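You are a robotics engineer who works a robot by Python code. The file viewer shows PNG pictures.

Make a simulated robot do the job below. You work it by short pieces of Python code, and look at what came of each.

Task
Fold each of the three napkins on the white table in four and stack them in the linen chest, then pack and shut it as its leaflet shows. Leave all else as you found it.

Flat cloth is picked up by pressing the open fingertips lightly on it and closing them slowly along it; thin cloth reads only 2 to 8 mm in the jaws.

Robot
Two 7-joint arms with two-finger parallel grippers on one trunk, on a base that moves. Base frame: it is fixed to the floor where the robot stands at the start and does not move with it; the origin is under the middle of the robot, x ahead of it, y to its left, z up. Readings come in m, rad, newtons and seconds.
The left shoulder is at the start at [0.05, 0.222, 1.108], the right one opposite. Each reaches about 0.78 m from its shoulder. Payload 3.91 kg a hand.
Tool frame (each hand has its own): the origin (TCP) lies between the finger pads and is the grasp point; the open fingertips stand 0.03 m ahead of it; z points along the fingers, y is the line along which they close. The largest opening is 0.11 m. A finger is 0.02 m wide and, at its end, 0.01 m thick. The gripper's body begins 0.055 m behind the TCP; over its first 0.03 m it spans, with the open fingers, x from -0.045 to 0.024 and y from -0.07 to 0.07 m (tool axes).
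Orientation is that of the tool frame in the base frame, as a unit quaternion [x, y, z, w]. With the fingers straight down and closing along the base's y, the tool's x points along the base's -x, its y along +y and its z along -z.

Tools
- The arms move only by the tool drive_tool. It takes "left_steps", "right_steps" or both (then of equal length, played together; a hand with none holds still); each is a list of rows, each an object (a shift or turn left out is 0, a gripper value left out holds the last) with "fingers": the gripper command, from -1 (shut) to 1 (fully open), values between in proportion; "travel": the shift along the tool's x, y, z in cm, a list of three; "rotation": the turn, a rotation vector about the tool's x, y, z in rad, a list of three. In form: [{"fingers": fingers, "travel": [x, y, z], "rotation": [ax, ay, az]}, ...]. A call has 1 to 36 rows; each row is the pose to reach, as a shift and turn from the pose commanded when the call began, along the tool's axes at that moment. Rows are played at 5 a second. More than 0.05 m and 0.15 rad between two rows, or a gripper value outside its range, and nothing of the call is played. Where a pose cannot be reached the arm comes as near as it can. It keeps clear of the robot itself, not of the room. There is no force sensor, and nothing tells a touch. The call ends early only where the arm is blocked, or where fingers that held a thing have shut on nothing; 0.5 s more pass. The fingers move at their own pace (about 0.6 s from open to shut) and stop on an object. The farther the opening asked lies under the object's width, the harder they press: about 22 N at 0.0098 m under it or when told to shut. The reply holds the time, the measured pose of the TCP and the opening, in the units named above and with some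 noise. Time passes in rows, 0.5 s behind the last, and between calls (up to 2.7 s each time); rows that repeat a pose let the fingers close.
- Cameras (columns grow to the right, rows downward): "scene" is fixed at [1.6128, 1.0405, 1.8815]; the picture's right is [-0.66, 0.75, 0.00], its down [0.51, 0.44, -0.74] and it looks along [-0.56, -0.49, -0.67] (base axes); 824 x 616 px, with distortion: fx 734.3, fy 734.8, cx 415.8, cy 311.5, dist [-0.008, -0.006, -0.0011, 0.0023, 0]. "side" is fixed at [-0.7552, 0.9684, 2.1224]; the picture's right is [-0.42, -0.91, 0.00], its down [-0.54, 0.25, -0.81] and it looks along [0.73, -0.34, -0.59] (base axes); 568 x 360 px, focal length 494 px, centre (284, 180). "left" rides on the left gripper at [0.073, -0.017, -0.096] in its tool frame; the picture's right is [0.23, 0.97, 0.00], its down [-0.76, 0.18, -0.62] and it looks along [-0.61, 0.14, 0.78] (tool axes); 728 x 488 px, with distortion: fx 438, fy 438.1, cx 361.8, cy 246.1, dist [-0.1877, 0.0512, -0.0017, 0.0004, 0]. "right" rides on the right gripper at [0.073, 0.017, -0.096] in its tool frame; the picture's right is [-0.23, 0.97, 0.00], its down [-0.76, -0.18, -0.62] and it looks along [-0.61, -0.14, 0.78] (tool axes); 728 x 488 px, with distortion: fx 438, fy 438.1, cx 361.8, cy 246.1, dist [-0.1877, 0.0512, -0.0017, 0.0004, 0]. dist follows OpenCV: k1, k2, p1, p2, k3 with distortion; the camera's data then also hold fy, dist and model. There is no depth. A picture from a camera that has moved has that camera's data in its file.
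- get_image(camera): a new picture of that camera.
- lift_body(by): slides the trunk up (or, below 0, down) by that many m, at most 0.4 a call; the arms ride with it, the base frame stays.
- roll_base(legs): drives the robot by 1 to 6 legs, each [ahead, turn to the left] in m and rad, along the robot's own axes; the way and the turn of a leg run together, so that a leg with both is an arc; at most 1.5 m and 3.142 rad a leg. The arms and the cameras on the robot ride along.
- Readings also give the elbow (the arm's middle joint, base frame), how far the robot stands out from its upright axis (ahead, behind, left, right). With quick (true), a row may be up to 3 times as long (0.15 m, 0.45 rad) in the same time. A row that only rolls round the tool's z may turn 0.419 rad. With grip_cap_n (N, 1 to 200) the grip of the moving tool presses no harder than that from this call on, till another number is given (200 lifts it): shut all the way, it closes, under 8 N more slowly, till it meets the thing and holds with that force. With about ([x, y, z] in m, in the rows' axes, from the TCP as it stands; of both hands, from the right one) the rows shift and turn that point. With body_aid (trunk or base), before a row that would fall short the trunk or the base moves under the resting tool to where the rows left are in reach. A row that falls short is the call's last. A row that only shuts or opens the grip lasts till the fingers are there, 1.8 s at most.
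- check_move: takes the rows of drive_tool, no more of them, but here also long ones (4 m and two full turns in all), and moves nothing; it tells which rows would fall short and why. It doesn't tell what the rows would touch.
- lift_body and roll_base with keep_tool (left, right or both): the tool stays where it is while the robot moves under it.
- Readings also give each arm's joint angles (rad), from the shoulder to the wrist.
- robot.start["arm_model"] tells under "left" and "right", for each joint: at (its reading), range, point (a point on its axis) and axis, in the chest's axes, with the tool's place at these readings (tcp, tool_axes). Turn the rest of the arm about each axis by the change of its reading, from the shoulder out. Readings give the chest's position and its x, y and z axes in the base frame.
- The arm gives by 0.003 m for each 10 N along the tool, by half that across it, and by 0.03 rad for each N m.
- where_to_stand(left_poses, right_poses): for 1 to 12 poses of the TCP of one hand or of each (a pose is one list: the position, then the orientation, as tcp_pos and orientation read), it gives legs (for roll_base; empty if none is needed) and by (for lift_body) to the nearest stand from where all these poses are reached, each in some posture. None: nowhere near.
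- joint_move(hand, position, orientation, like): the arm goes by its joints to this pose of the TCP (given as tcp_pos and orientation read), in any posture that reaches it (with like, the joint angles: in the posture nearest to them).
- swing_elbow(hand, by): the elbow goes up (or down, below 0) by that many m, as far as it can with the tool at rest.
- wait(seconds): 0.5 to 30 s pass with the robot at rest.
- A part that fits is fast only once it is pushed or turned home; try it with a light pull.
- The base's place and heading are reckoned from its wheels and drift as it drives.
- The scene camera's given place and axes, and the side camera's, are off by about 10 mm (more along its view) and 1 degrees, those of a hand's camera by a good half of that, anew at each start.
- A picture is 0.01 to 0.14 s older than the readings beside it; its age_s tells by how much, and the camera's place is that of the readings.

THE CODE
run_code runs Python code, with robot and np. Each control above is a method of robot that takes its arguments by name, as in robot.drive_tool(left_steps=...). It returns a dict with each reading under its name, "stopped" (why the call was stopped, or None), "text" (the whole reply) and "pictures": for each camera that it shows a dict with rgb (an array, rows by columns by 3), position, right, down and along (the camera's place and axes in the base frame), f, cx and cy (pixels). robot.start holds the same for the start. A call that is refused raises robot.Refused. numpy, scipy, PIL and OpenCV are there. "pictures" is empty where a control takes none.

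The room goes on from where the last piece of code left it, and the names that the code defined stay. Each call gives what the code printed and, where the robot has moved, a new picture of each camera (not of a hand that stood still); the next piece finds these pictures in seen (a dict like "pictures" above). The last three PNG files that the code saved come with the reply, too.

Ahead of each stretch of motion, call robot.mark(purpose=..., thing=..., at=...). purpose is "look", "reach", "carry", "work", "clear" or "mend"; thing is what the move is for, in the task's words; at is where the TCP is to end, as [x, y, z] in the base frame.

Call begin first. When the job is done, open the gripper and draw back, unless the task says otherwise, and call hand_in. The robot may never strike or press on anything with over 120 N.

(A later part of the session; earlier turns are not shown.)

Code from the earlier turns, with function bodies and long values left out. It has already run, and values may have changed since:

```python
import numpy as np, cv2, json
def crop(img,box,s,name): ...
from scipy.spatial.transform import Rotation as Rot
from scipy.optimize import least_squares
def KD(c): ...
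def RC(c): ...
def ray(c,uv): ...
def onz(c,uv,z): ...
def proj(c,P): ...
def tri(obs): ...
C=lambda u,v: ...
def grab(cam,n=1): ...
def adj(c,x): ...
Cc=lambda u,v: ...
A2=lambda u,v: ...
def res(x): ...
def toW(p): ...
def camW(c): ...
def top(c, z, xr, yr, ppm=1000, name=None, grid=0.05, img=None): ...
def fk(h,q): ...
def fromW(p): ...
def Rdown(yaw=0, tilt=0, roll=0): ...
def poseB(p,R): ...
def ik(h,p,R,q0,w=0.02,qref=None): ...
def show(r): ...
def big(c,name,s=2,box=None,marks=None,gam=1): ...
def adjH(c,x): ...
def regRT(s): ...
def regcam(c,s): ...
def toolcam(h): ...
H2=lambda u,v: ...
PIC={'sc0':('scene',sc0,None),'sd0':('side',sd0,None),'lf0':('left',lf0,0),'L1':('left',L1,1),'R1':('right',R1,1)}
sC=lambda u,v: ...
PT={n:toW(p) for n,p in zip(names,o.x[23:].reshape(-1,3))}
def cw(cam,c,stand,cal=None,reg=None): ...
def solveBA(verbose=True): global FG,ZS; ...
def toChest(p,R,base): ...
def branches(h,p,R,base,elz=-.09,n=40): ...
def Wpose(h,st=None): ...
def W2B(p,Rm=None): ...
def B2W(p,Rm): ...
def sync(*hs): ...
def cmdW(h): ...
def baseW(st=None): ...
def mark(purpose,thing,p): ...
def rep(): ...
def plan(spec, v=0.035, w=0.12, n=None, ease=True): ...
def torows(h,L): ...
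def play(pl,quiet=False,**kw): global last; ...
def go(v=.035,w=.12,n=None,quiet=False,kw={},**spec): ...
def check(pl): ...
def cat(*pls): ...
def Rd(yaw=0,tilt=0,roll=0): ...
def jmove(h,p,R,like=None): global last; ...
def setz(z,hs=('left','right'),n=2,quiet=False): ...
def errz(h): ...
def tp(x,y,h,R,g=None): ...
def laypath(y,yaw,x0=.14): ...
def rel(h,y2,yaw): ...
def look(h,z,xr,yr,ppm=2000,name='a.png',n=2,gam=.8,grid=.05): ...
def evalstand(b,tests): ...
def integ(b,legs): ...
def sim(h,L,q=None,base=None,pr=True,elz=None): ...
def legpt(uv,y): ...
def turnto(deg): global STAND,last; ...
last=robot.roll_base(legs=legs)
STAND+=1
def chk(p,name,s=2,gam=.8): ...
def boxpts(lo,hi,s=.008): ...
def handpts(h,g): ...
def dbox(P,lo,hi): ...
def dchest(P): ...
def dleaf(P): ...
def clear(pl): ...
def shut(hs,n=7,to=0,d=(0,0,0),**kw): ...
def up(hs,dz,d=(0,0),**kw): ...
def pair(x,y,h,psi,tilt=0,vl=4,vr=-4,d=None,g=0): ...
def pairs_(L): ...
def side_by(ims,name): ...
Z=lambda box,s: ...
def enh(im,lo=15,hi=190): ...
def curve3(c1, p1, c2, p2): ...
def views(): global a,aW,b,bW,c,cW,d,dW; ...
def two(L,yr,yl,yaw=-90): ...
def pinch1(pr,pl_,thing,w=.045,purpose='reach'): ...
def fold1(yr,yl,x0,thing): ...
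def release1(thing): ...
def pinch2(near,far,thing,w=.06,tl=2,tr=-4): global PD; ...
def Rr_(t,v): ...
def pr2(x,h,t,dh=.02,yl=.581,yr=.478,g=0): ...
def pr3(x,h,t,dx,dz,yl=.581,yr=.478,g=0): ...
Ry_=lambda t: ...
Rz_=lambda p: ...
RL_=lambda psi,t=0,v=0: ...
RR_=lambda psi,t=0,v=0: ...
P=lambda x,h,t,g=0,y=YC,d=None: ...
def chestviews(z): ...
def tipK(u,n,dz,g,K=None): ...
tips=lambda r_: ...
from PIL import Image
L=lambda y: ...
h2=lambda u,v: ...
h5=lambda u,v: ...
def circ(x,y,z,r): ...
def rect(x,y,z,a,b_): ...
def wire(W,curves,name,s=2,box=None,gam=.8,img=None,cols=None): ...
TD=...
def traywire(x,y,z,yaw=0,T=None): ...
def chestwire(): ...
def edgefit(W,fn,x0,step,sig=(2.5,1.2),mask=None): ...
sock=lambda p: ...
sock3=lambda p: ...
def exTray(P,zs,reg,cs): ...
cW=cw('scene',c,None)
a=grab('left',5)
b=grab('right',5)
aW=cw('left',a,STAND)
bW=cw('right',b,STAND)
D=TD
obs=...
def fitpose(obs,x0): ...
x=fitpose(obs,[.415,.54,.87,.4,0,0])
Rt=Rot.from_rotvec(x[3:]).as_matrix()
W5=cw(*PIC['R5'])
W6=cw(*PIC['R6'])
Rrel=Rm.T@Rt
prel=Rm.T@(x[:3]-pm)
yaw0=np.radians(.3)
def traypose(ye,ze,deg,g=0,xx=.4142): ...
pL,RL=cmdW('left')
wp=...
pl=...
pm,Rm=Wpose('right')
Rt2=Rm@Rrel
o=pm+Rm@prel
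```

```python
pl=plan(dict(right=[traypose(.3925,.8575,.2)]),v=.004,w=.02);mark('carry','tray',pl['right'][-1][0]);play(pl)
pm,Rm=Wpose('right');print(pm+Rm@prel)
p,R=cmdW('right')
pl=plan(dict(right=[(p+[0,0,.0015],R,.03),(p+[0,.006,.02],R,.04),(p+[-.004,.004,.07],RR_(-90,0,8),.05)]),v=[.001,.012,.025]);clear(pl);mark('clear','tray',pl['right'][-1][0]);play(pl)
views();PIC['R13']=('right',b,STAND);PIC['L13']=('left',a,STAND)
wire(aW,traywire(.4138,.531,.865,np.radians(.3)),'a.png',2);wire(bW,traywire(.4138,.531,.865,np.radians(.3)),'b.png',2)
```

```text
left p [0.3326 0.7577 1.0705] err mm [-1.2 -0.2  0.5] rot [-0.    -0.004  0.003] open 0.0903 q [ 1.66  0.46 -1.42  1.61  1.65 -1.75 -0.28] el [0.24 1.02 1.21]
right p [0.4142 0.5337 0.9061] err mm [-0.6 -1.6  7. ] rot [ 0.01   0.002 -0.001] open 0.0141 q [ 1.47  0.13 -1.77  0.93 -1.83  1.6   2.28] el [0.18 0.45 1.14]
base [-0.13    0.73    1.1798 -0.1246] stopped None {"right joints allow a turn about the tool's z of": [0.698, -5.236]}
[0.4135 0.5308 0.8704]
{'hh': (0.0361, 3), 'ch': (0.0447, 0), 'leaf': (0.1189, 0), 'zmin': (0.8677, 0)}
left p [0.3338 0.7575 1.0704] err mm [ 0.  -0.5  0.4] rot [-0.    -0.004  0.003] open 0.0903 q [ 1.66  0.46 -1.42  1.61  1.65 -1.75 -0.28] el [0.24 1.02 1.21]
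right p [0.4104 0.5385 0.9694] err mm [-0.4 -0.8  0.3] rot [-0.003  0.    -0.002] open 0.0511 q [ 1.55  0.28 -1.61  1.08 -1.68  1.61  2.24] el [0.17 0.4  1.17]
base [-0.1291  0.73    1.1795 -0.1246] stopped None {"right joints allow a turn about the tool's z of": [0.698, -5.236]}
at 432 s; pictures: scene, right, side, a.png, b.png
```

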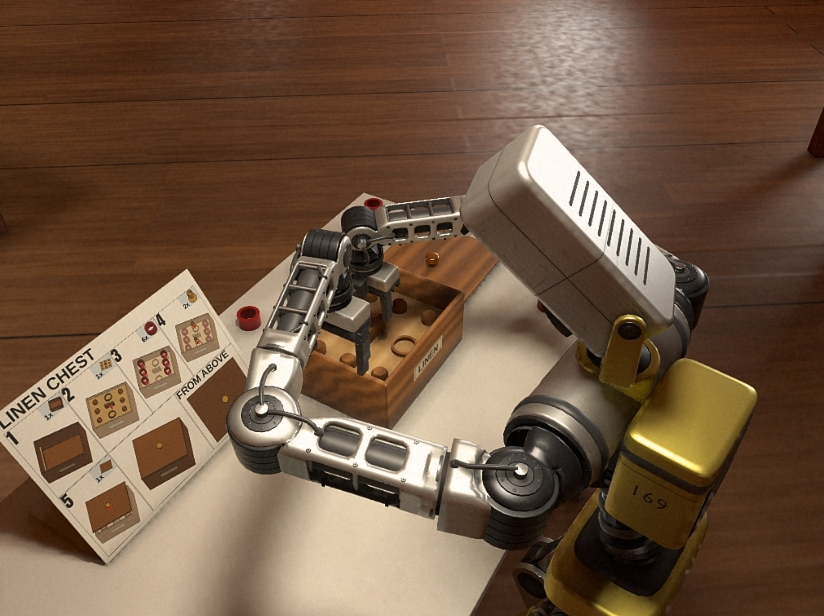

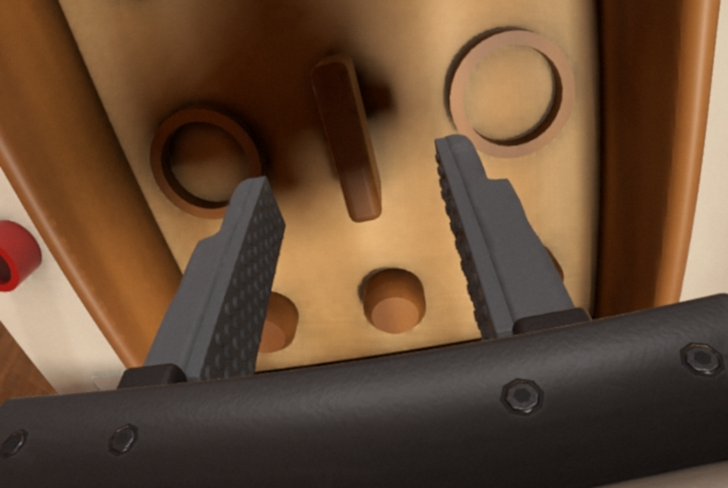

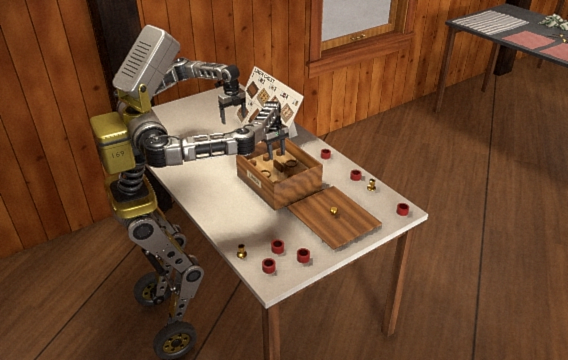

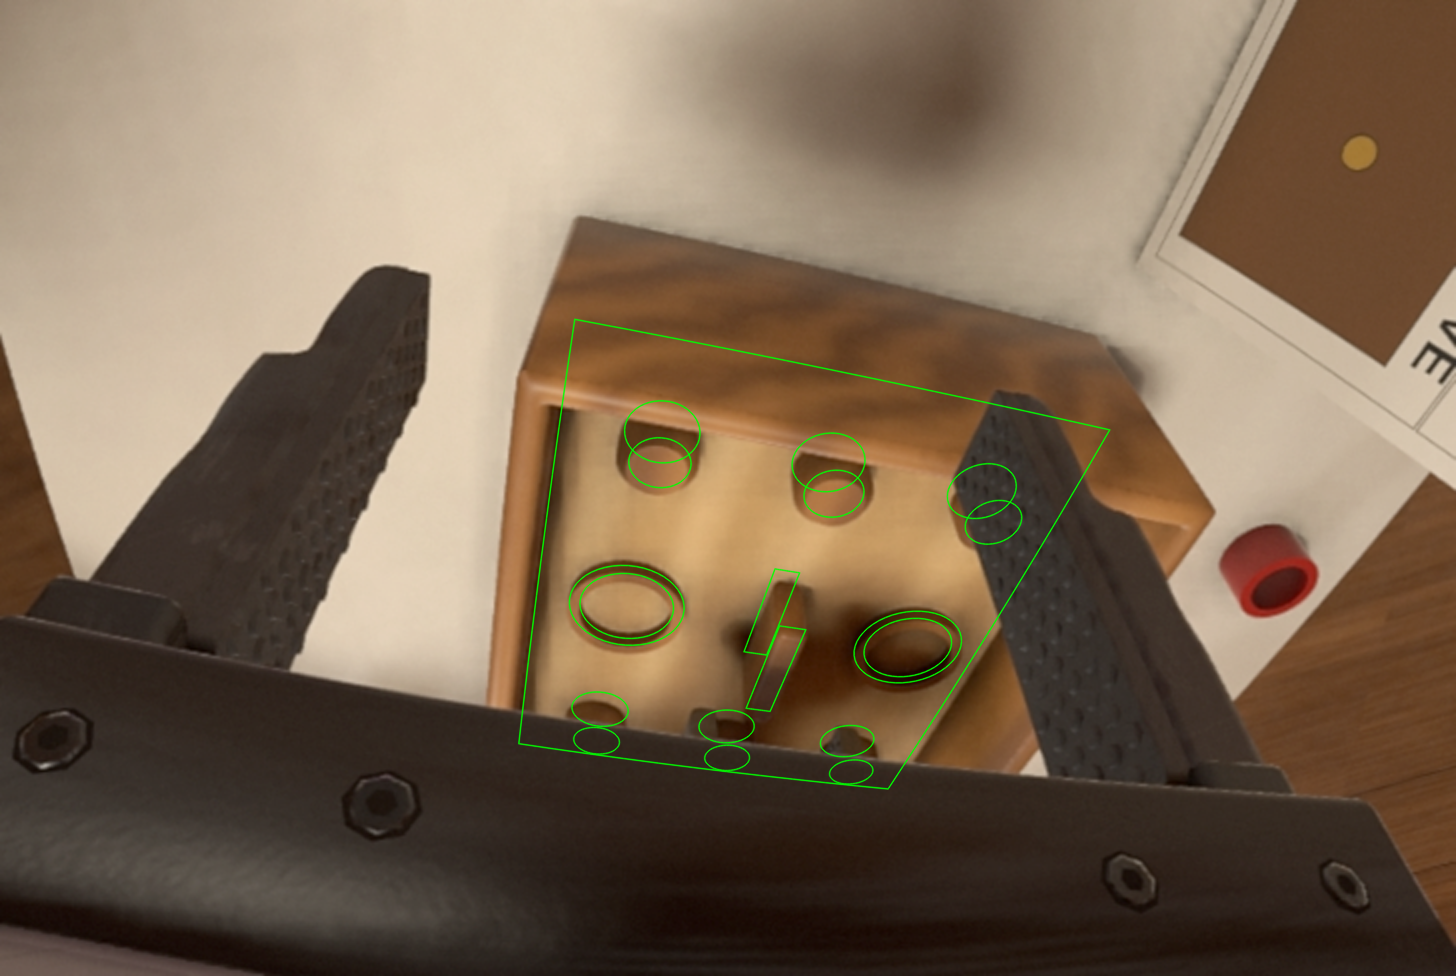

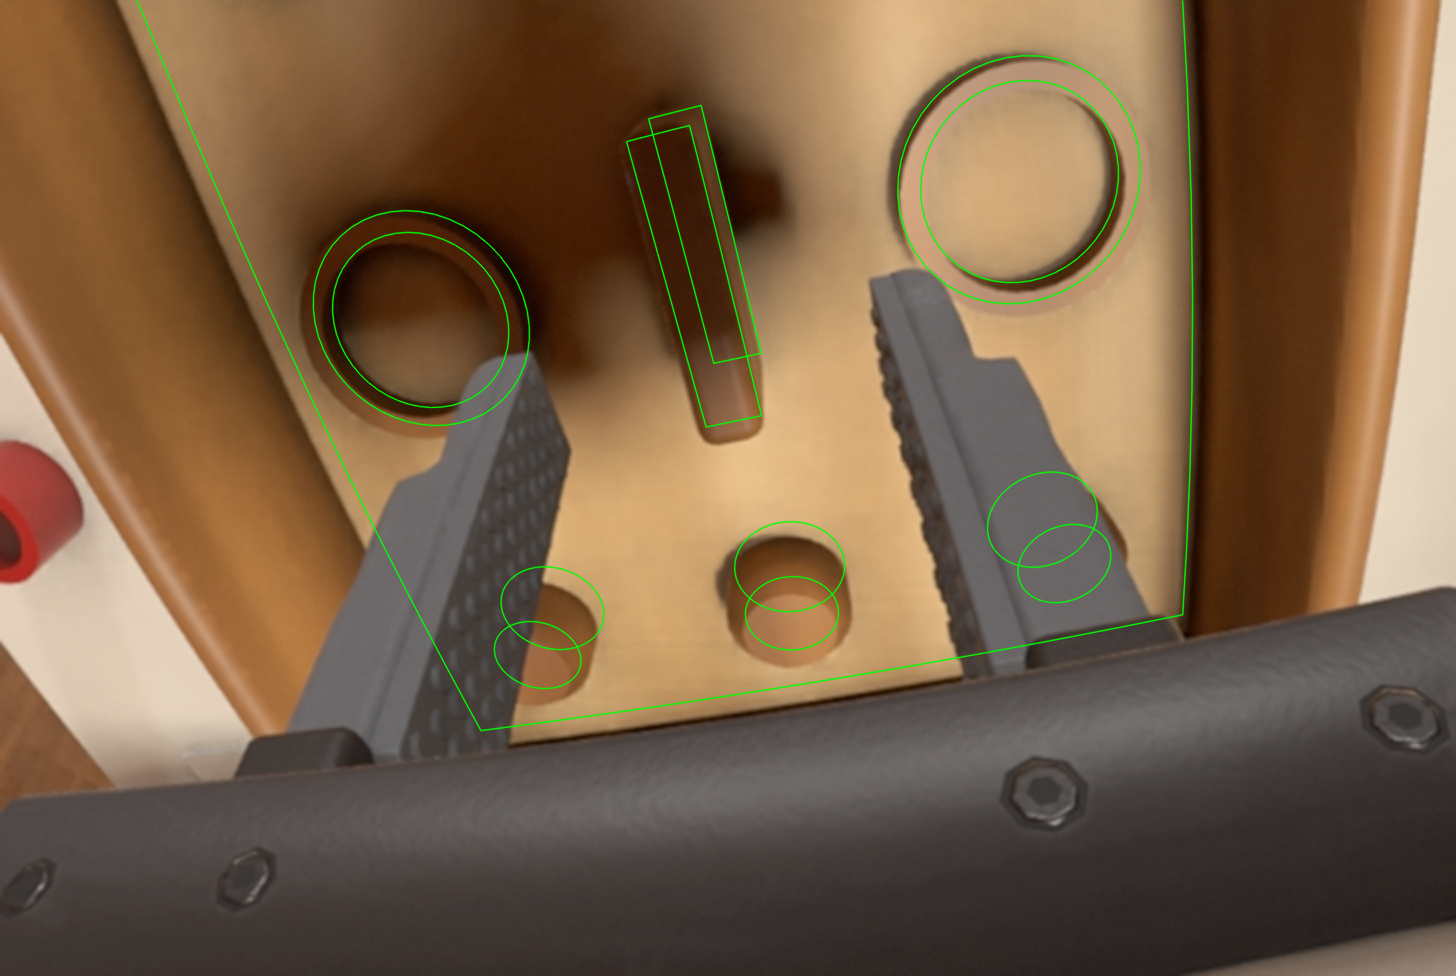

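```python
TD.update(a=.114,sx=.071,si=.0222,so=.0272)
def tw(x,which):
    R=Rot.from_rotvec(x[3:]).as_matrix();L=traywire(*x[:3],T=R);return [L[i] for i in which]
# indices: 0 plate,1 handle top,2 handle base, pegs: 3+2*k (base),4+2*k (top) with k=(i+1)*2+(j>0); sockets 15,16 (near) 17,18 (far)
xr_,s=edgefit(bW,lambda p:tw(np.r_[p,0,0,.005],[15,16,17,18,10]),[.4138,.531,.8705],[.0007]*3,sig=(1.5,.9));print(xr_,s)
xl_,s=edgefit(aW,lambda p:tw(np.r_[p,.8705,0,0,.005],[15,16,17,18,6,10]),[.4138,.531],[.0007]*2,sig=(1.5,.9));print(xl_,s)
wire(aW,traywire(*xl_,.8705,.005),'a.png',3,(230,160,680,400));wire(bW,traywire(*xr_,.005),'b.png',2);wire(cW,traywire(*xl_,.8705,.005),'s.png',6,(300,260,480,400))
```

```text
[0.4146 0.532  0.8696] 0.833708348234648
[0.4134 0.5307] 1.0044344952641144
at 432 s; pictures: a.png, b.png, s.png
```

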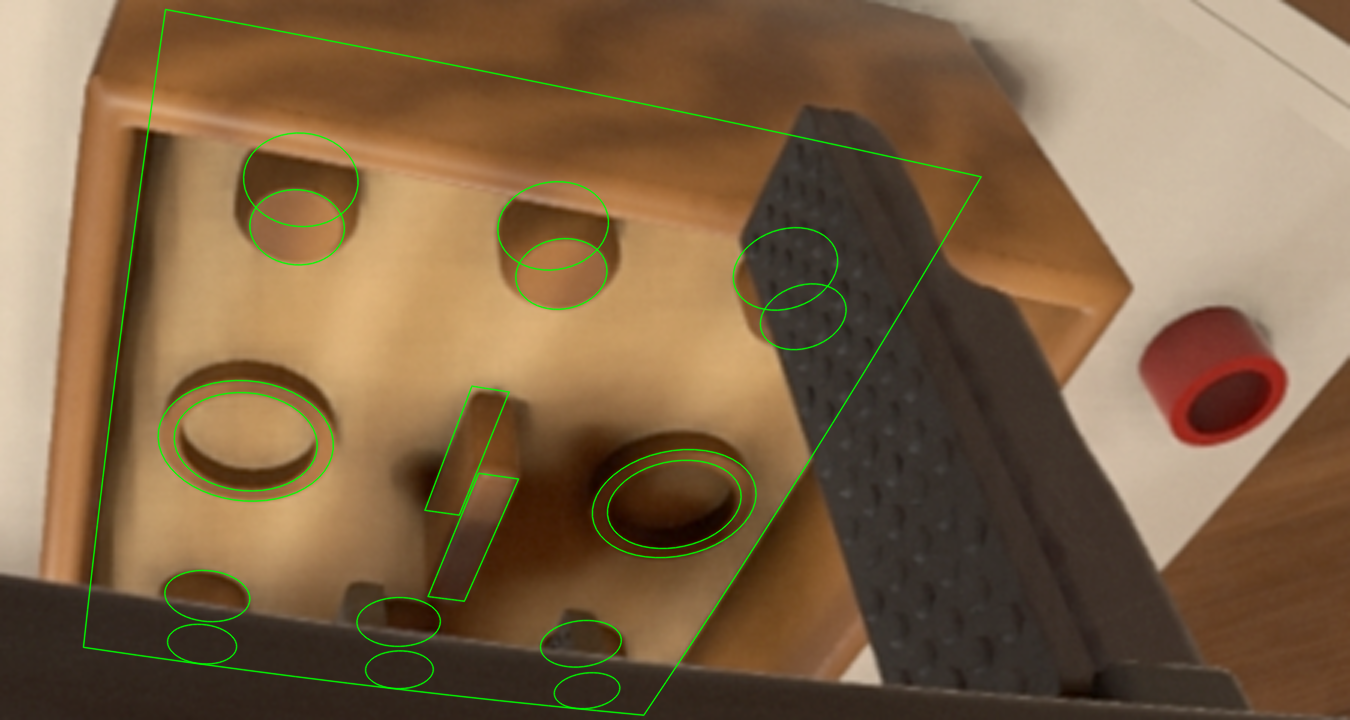

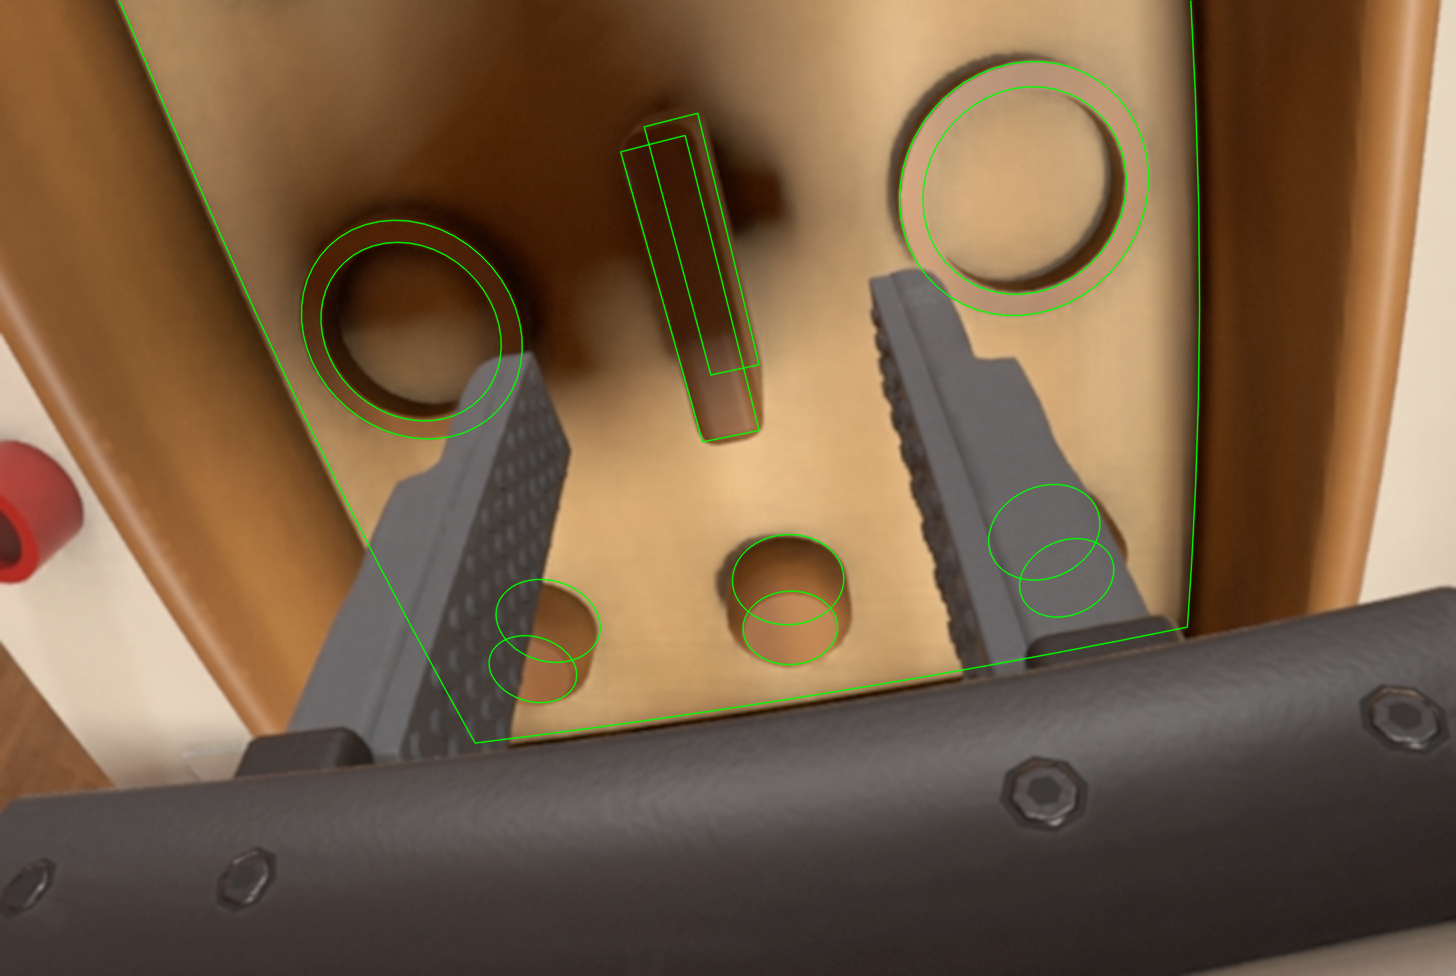

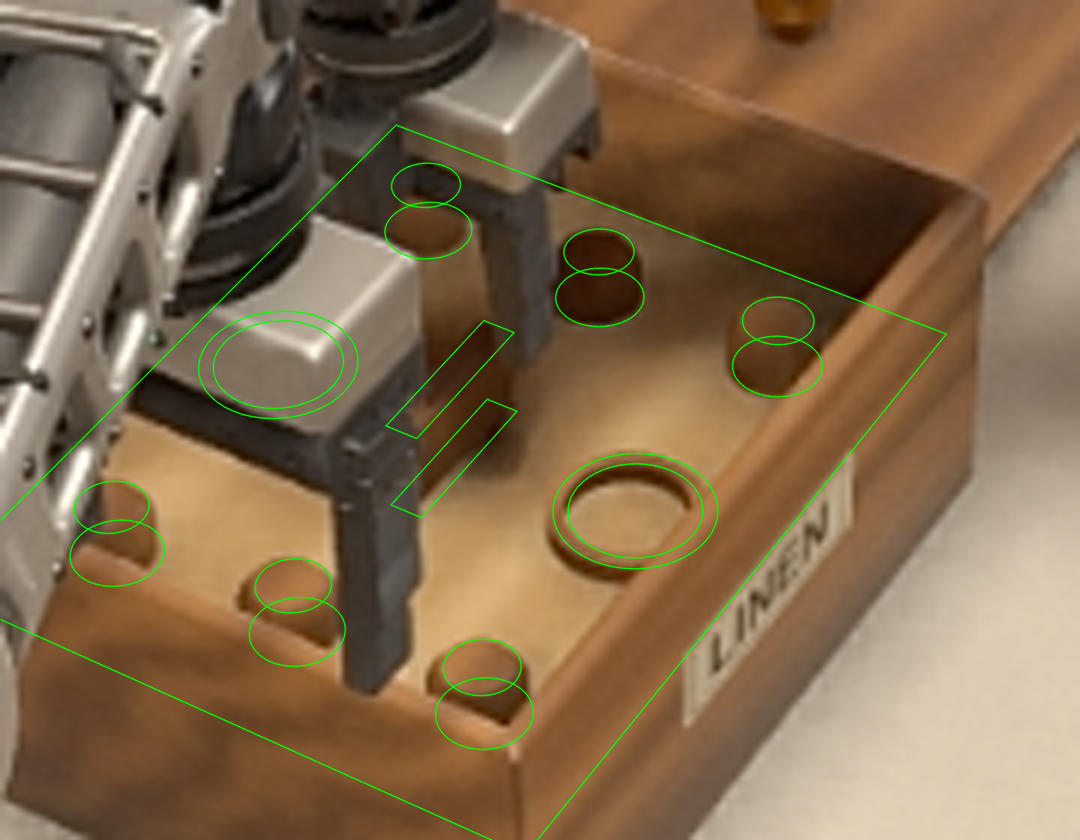

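```python
TR=np.array([.4140,.5314,.870]);TY=.005
def peg(i,j): return TR+Rot.from_euler('z',TY).apply([i*TD['px'],j*TD['py'],0])
print({k:PT[k].round(4) for k in('r1','r2','r3','r4','r5','r6')})
r=PT['r3']
pl=plan(dict(right=[tp(.36,.46,.17,Rd(-270),.06),tp(.25,.31,.16,Rd(-270),.07),tp(r[0]+.004,r[1]+.006,.075,Rd(-270),.074),tp(r[0],r[1],.04,Rd(-270),.074),tp(r[0],r[1],.009,Rd(-270),.074)]),v=[.035,.042,.04,.024,.015]);check(pl);clear(pl)
mark('reach','red ring',pl['right'][-1][0]);play(pl)
b=grab('right',3);bW=cw('right',b,STAND)
RG=dict(ro=.024,ri=.0175,h=.032)
def ringwire(x,y,z): return [circ(x,y,z+RG['h'],RG['ro']),circ(x,y,z+RG['h'],RG['ri']),circ(x,y,z,RG['ro'])]
wire(bW,ringwire(r[0],r[1],.799),'b.png',2)
```

```text
{'r1': array([0.2259, 0.0965, 0.8312]), 'r2': array([0.0945, 0.1283, 0.8314]), 'r3': array([0.1747, 0.1921, 0.8313]), 'r4': array([0.7167, 0.0754, 0.8315]), 'r5': array([0.7179, 0.3639, 0.8315]), 'r6': array([0.7155, 0.5753, 0.8314])}
16 every row is in reach
{'hh': (0.1144, 0), 'ch': (0.0335, 5), 'leaf': (0.1692, 0), 'zmin': (0.809, 15)}
left p [0.3338 0.7575 1.0705] err mm [ 0.  -0.5  0.5] rot [-0.    -0.004  0.003] open 0.0903 q [ 1.66  0.46 -1.42  1.61  1.66 -1.76 -0.28] el [0.24 1.02 1.21]
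right p [0.1743 0.1913 0.8387] err mm [-0.4 -0.8 -0.3] rot [-0.002 -0.002 -0.   ] open 0.074 q [ 1.21  1.42 -1.66  1.55 -1.62  1.12  1.59] el [-0.09  0.21  1.16]
base [-0.1291  0.73    1.179  -0.1246] stopped None {"right joints allow a turn about the tool's z of": [1.396, -4.538]}
at 436 s; pictures: scene, right, side, b.png
```

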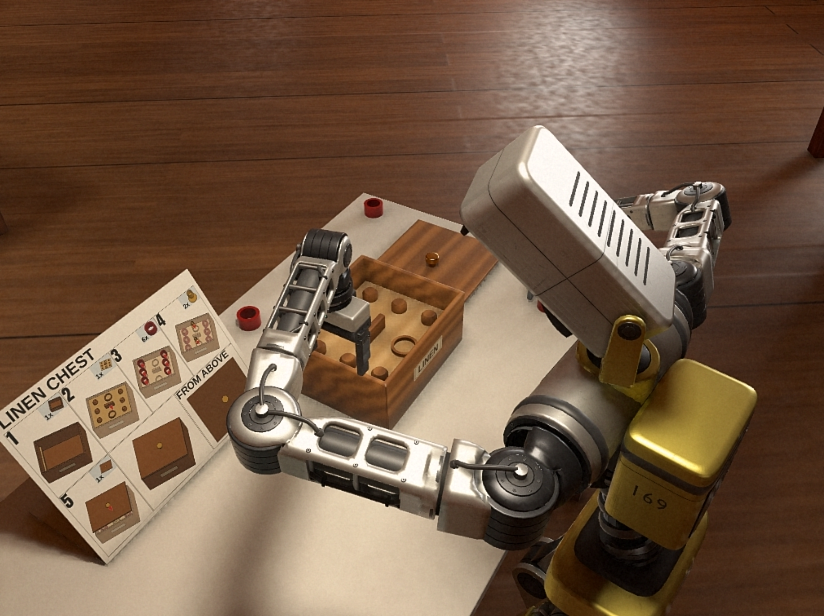

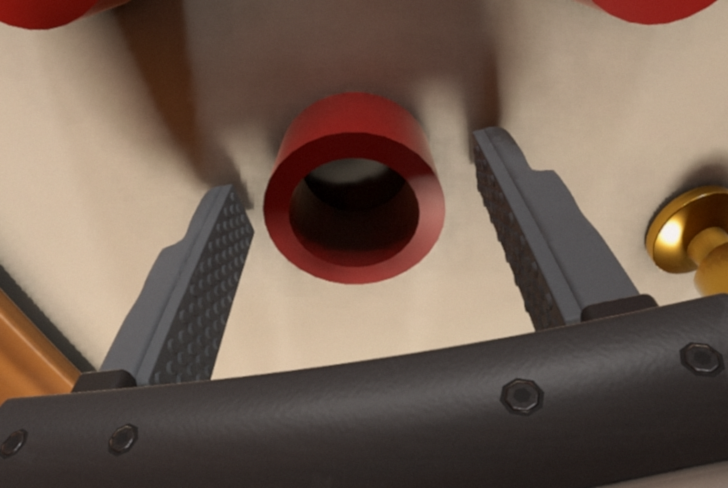

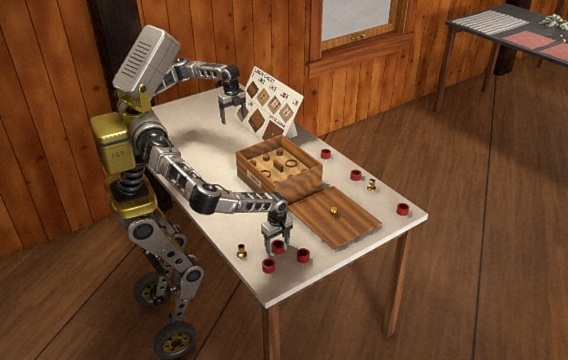

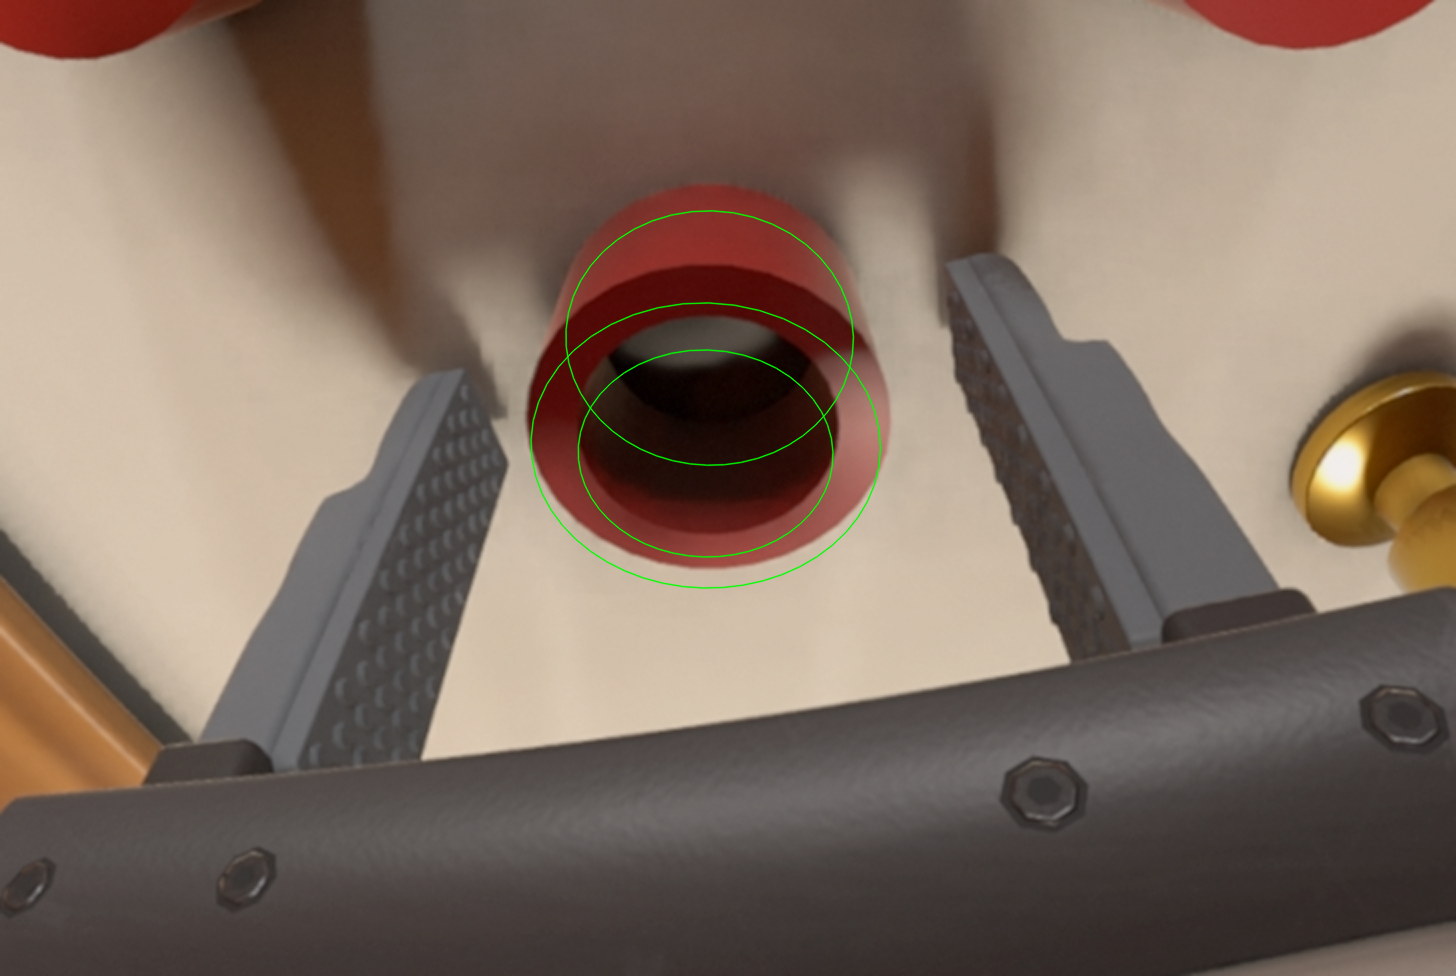

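```python
def arc(C,W,x,y):  # the half of a base circle that faces the camera
    d=W['position'][:2]-[x,y];a0=np.arctan2(d[1],d[0]);t=a0+np.linspace(-1.1,1.1,25);r=np.linalg.norm(C[0,:2]-[x,y]);return np.c_[x+r*np.cos(t),y+r*np.sin(t),np.full(25,C[0,2])]
f=lambda p:[circ(p[0],p[1],.799+p[2],p[3]),circ(p[0],p[1],.799+p[2],p[4]),arc(circ(p[0],p[1],.799,p[3]),bW,p[0],p[1])]
o,s=edgefit(bW,f,[.1745,.188,.032,.024,.0175],[.0007]*5,sig=(2,1));print(o,s)
wire(bW,f(o),'b.png',3,(230,60,480,310))
```

```text
[0.1737 0.189  0.03   0.0249 0.0179] 1.1981608380666176
at 436 s; pictures: b.png
```

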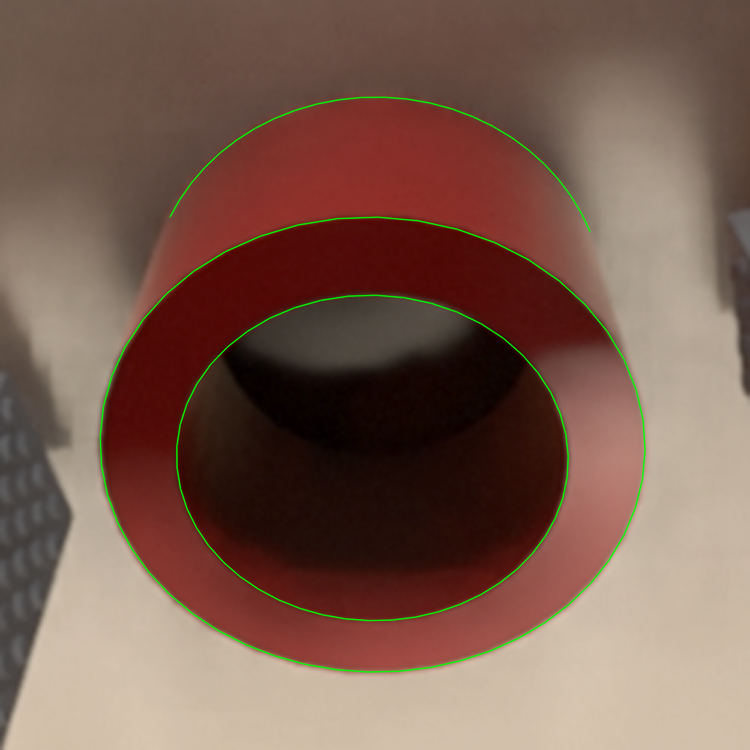

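```python
RG.update(ro=.0249,ri=.0179,h=.030)
def fitring(h,guess,z=.799,name='b.png',freez=False):
    c_=grab(h,3);W=cw(h,c_,STAND)
    f=lambda p:[circ(p[0],p[1],(p[2] if freez else z)+RG['h'],RG['ro']),circ(p[0],p[1],(p[2] if freez else z)+RG['h'],RG['ri']),arc(circ(p[0],p[1],(p[2] if freez else z),RG['ro']),W,p[0],p[1])]
    best=None
    for dx,dy in((0,0),(.003,0),(-.003,0),(0,.003),(0,-.003)):
        o,s=edgefit(W,f,[guess[0]+dx,guess[1]+dy]+([z] if freez else []),[.0008]*(2+freez),sig=(2.5,1))
        if best is None or s>best[1]: best=(o,s)
    o,s=best;u,v=proj(W,np.array([[o[0],o[1],z+.02]]))[0].round().astype(int);wire(W,f(o),name,2,(max(u-170,0),max(v-130,0),min(u+170,728),min(v+130,488)))
    o=np.r_[o[:2],o[2] if freez else z];p,R=Wpose(h);rel=R.T@(o-p);print('ring',o.round(4),'score',round(s,2),'in tool',rel.round(4));return o,rel
mark('carry','red ring',peg(0,1)+[0,0,.04])
p,R=cmdW('right');play({'right':[(p+[-.0003,-.001,0],R,.06),(p+[-.0005,-.002,0],R,.043),(p+[-.0005,-.002,0],R,.043)]})
o,rel=fitring('right',[.174,.189])
```

```text
left p [0.3338 0.7574 1.0704] err mm [ 0.  -0.6  0.4] rot [-0.    -0.004  0.003] open 0.0903 q [ 1.66  0.46 -1.42  1.61  1.66 -1.76 -0.28] el [0.24 1.02 1.21]
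right p [0.1738 0.1897 0.8385] err mm [-0.4 -0.3 -0.5] rot [-0.002 -0.002 -0.   ] open 0.0477 q [ 1.21  1.42 -1.66  1.55 -1.62  1.12  1.58] el [-0.09  0.21  1.16]
base [-0.1291  0.73    1.179  -0.1246] stopped None {"right joints allow a turn about the tool's z of": [1.396, -4.538]}
ring [0.1735 0.1878 0.799 ] score 1.1 in tool [0.0019 0.0004 0.0395]
at 436 s; pictures: scene, right, side, b.png
```

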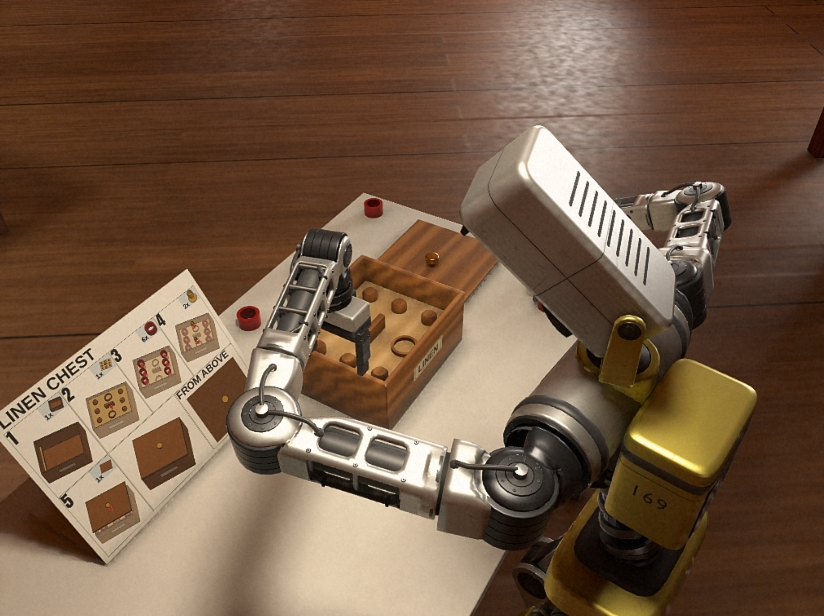

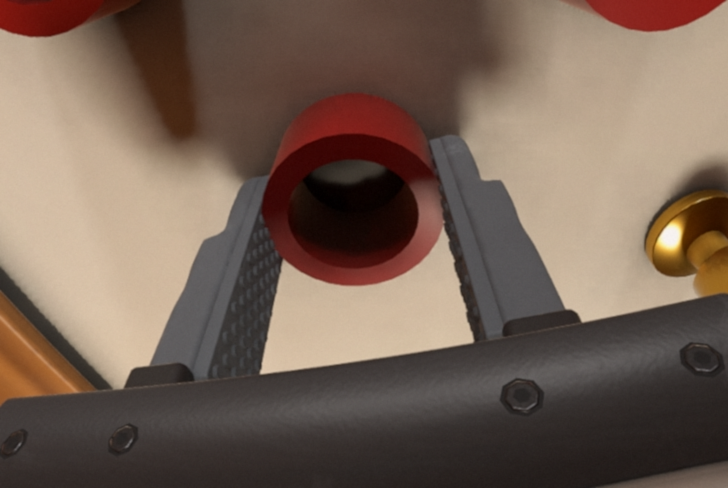

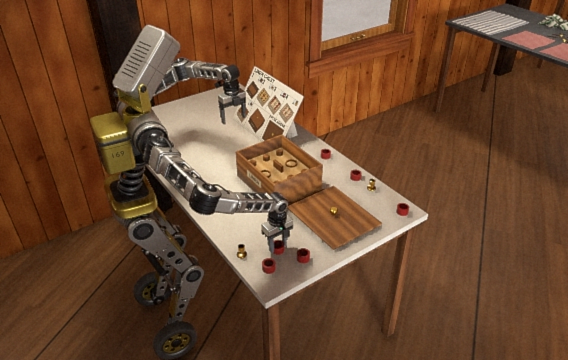

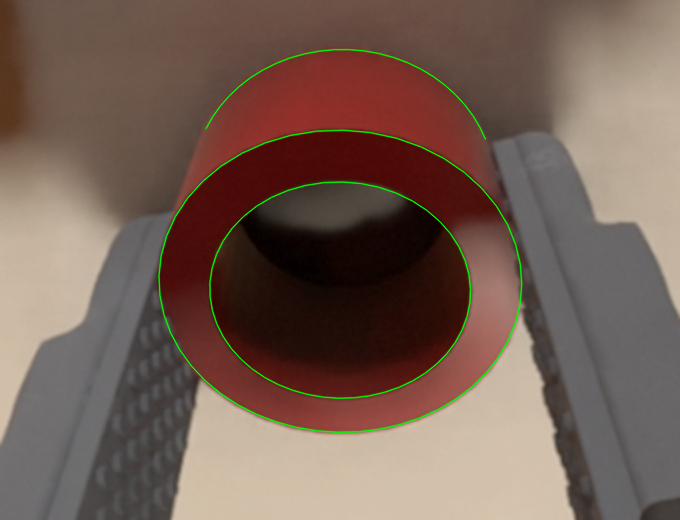

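```python
def hold(o,R,rel,g=None): return (np.array(o,float)-R@rel,R,g)
ER={'right':np.array([.0003,.0008,0]),'left':np.array([0,.0003,0])}   # mean shortfall of the told pose
tg=peg(0,1)+ER['right'];R=Rd(-270)
pl=plan(dict(right=[hold([o[0]+.002,o[1]+.004,.84],R,rel),hold([.235,.29,.945],R,rel),hold([.33,.43,.968],R,rel),hold([.40,.59,.95],R,rel),hold(tg+[0,0,.052],R,rel),hold(tg+[0,0,.027],R,rel)]),v=[.022,.04,.042,.04,.022,.012]);check(pl);clear(pl)
play(pl)
views();p,Rm=Wpose('right');o2=p+Rm@rel;print(o2-peg(0,1))
wire(aW,ringwire(*o2)+traywire(*TR,TY),'a.png',4,(280,180,520,340));wire(bW,ringwire(*o2)+traywire(*TR,TY),'b.png',2)
```

```text
20 every row is in reach
{'hh': (0.0371, 17), 'ch': (0.0354, 19), 'leaf': (0.1375, 19), 'zmin': (0.819, 0)}
left p [0.3338 0.7575 1.0704] err mm [ 0.  -0.5  0.4] rot [-0.    -0.004  0.003] open 0.0903 q [ 1.66  0.46 -1.43  1.61  1.66 -1.75 -0.28] el [0.23 1.02 1.21]
right p [0.414  0.6282 0.9363] err mm [-0.2 -0.4 -0.2] rot [-0.002  0.    -0.   ] open 0.0477 q [ 1.48  0.1  -1.59  0.95 -1.63  1.49  2.29] el [0.18 0.45 1.15]
base [-0.1291  0.73    1.179  -0.1246] stopped None {"right joints allow a turn about the tool's z of": [0.698, -5.236]}
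[0.0001 0.0003 0.0268]
at 441 s; pictures: scene, right, side, a.png, b.png
```

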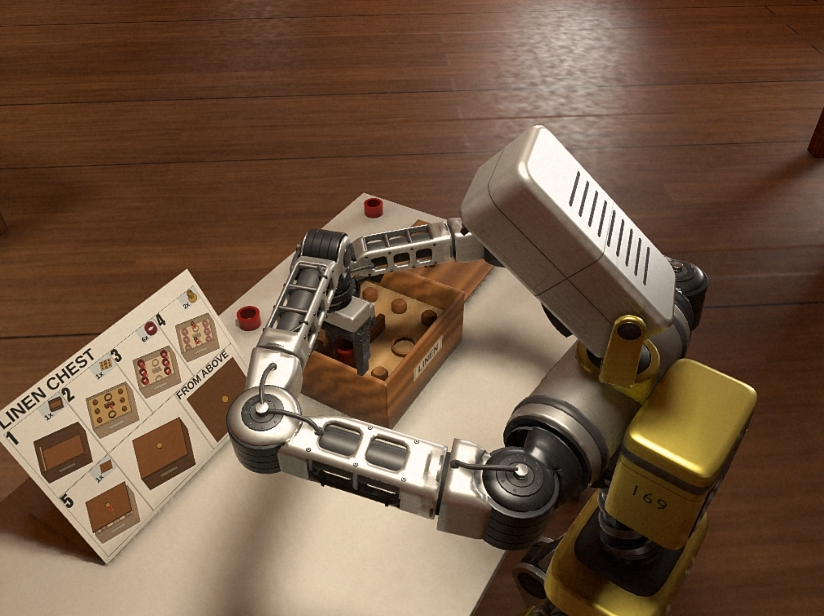

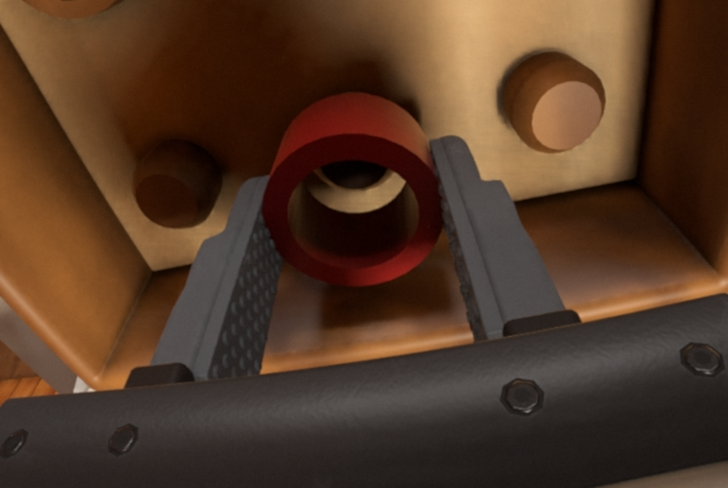

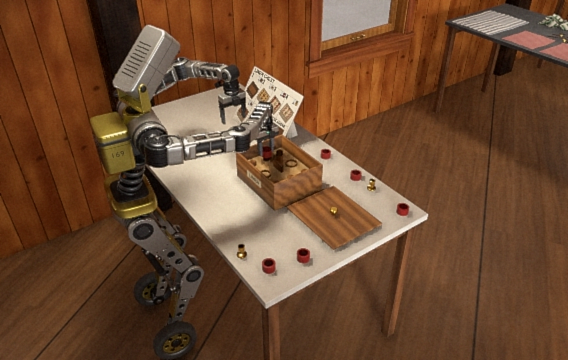

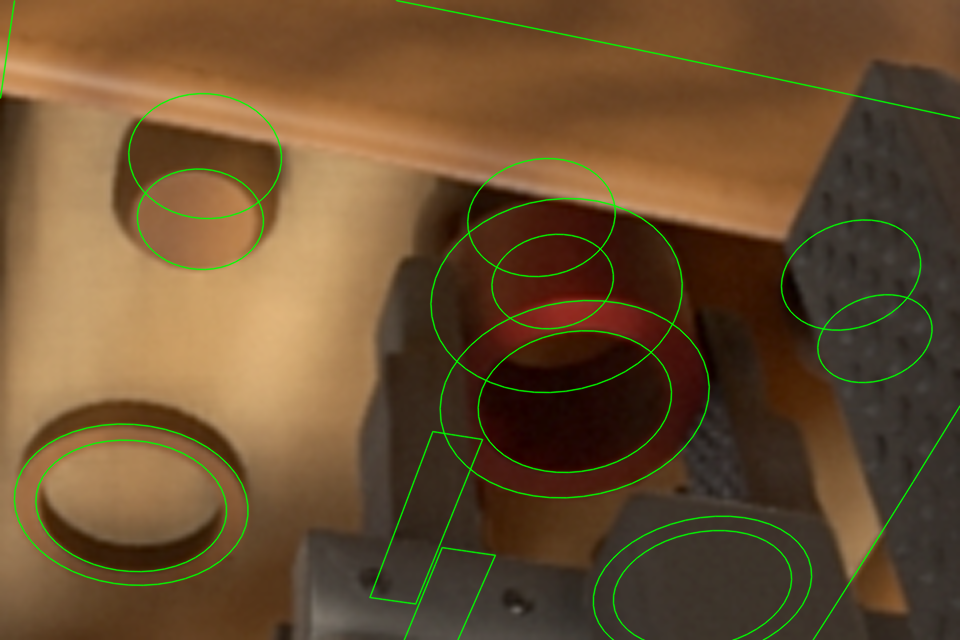

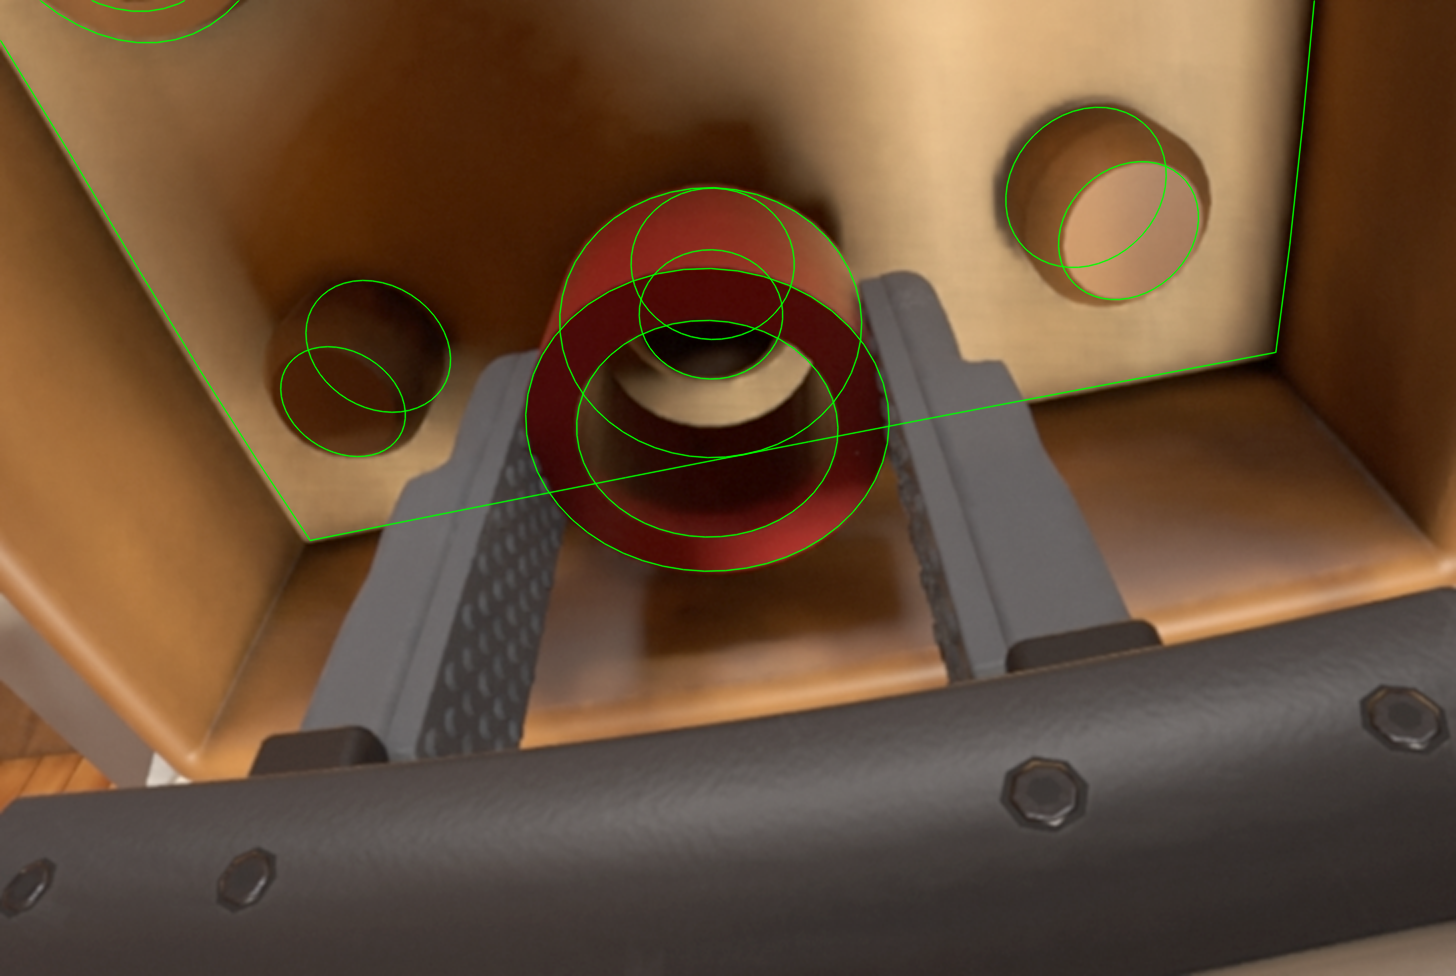

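```python
def seat(h,tg,R,rel,thing,gopen=.058):
    pl=plan({h:[hold(tg+[0,0,.012],R,rel),hold(tg+[0,0,.0004],R,rel)]},v=[.007,.006]);play(pl,quiet=True)
    p,Rm=Wpose(h);e=p-cmdW(h)[0];print('seat err mm',(e*1000).round(1),'bottom',(p+Rm@rel).round(4),'open',last[h+'_opening'])
    if e[2]>.002: raise RuntimeError('not seated')
seat('right',tg,R,rel,'red ring')
b=grab('right',2);big(b,'a.png',1,gam=.7)
r=PT['r2']+[-.001,-.0035,0];p,R=cmdW('right')
mark('clear','red ring',p+[0,0,.06]);pl=plan(dict(right=[(p+[0,0,.0015],R,.058),(p+[0,0,.03],R,.06)]),v=[.0008,.014]);play(pl,quiet=True)
b=grab('right',2);big(b,'c.png',1,gam=.7)
pl=plan(dict(right=[tp(.40,.60,.15,Rd(-270),.062),tp(.32,.45,.175,Rd(-270),.066),tp(.19,.26,.15,Rd(-270),.07),tp(r[0]+.004,r[1]+.006,.075,Rd(-270),.072),tp(r[0],r[1],.04,Rd(-270),.072),tp(r[0],r[1],.009,Rd(-270),.072)]),v=[.03,.042,.042,.04,.024,.015]);check(pl);clear(pl)
mark('reach','red ring',pl['right'][-1][0]);play(pl)
o,rel=fitring('right',r)
```

```text
seat err mm [-0.2 -0.3  2.5] bottom [0.4137 0.6264 0.8729] open 0.0477
Traceback (most recent call last):
  File "code199", line 5, in <module>
    seat('right',tg,R,rel,'red ring')
    ~~~~^^^^^^^^^^^^^^^^^^^^^^^^^^^^^
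  File "code199", line 4, in seat
    if e[2]>.002: raise RuntimeError('not seated')
                  ^^^^^^^^^^^^^^^^^^^^^^^^^^^^^^^^
RuntimeError: not seated
at 442 s; pictures: scene, right, side
```

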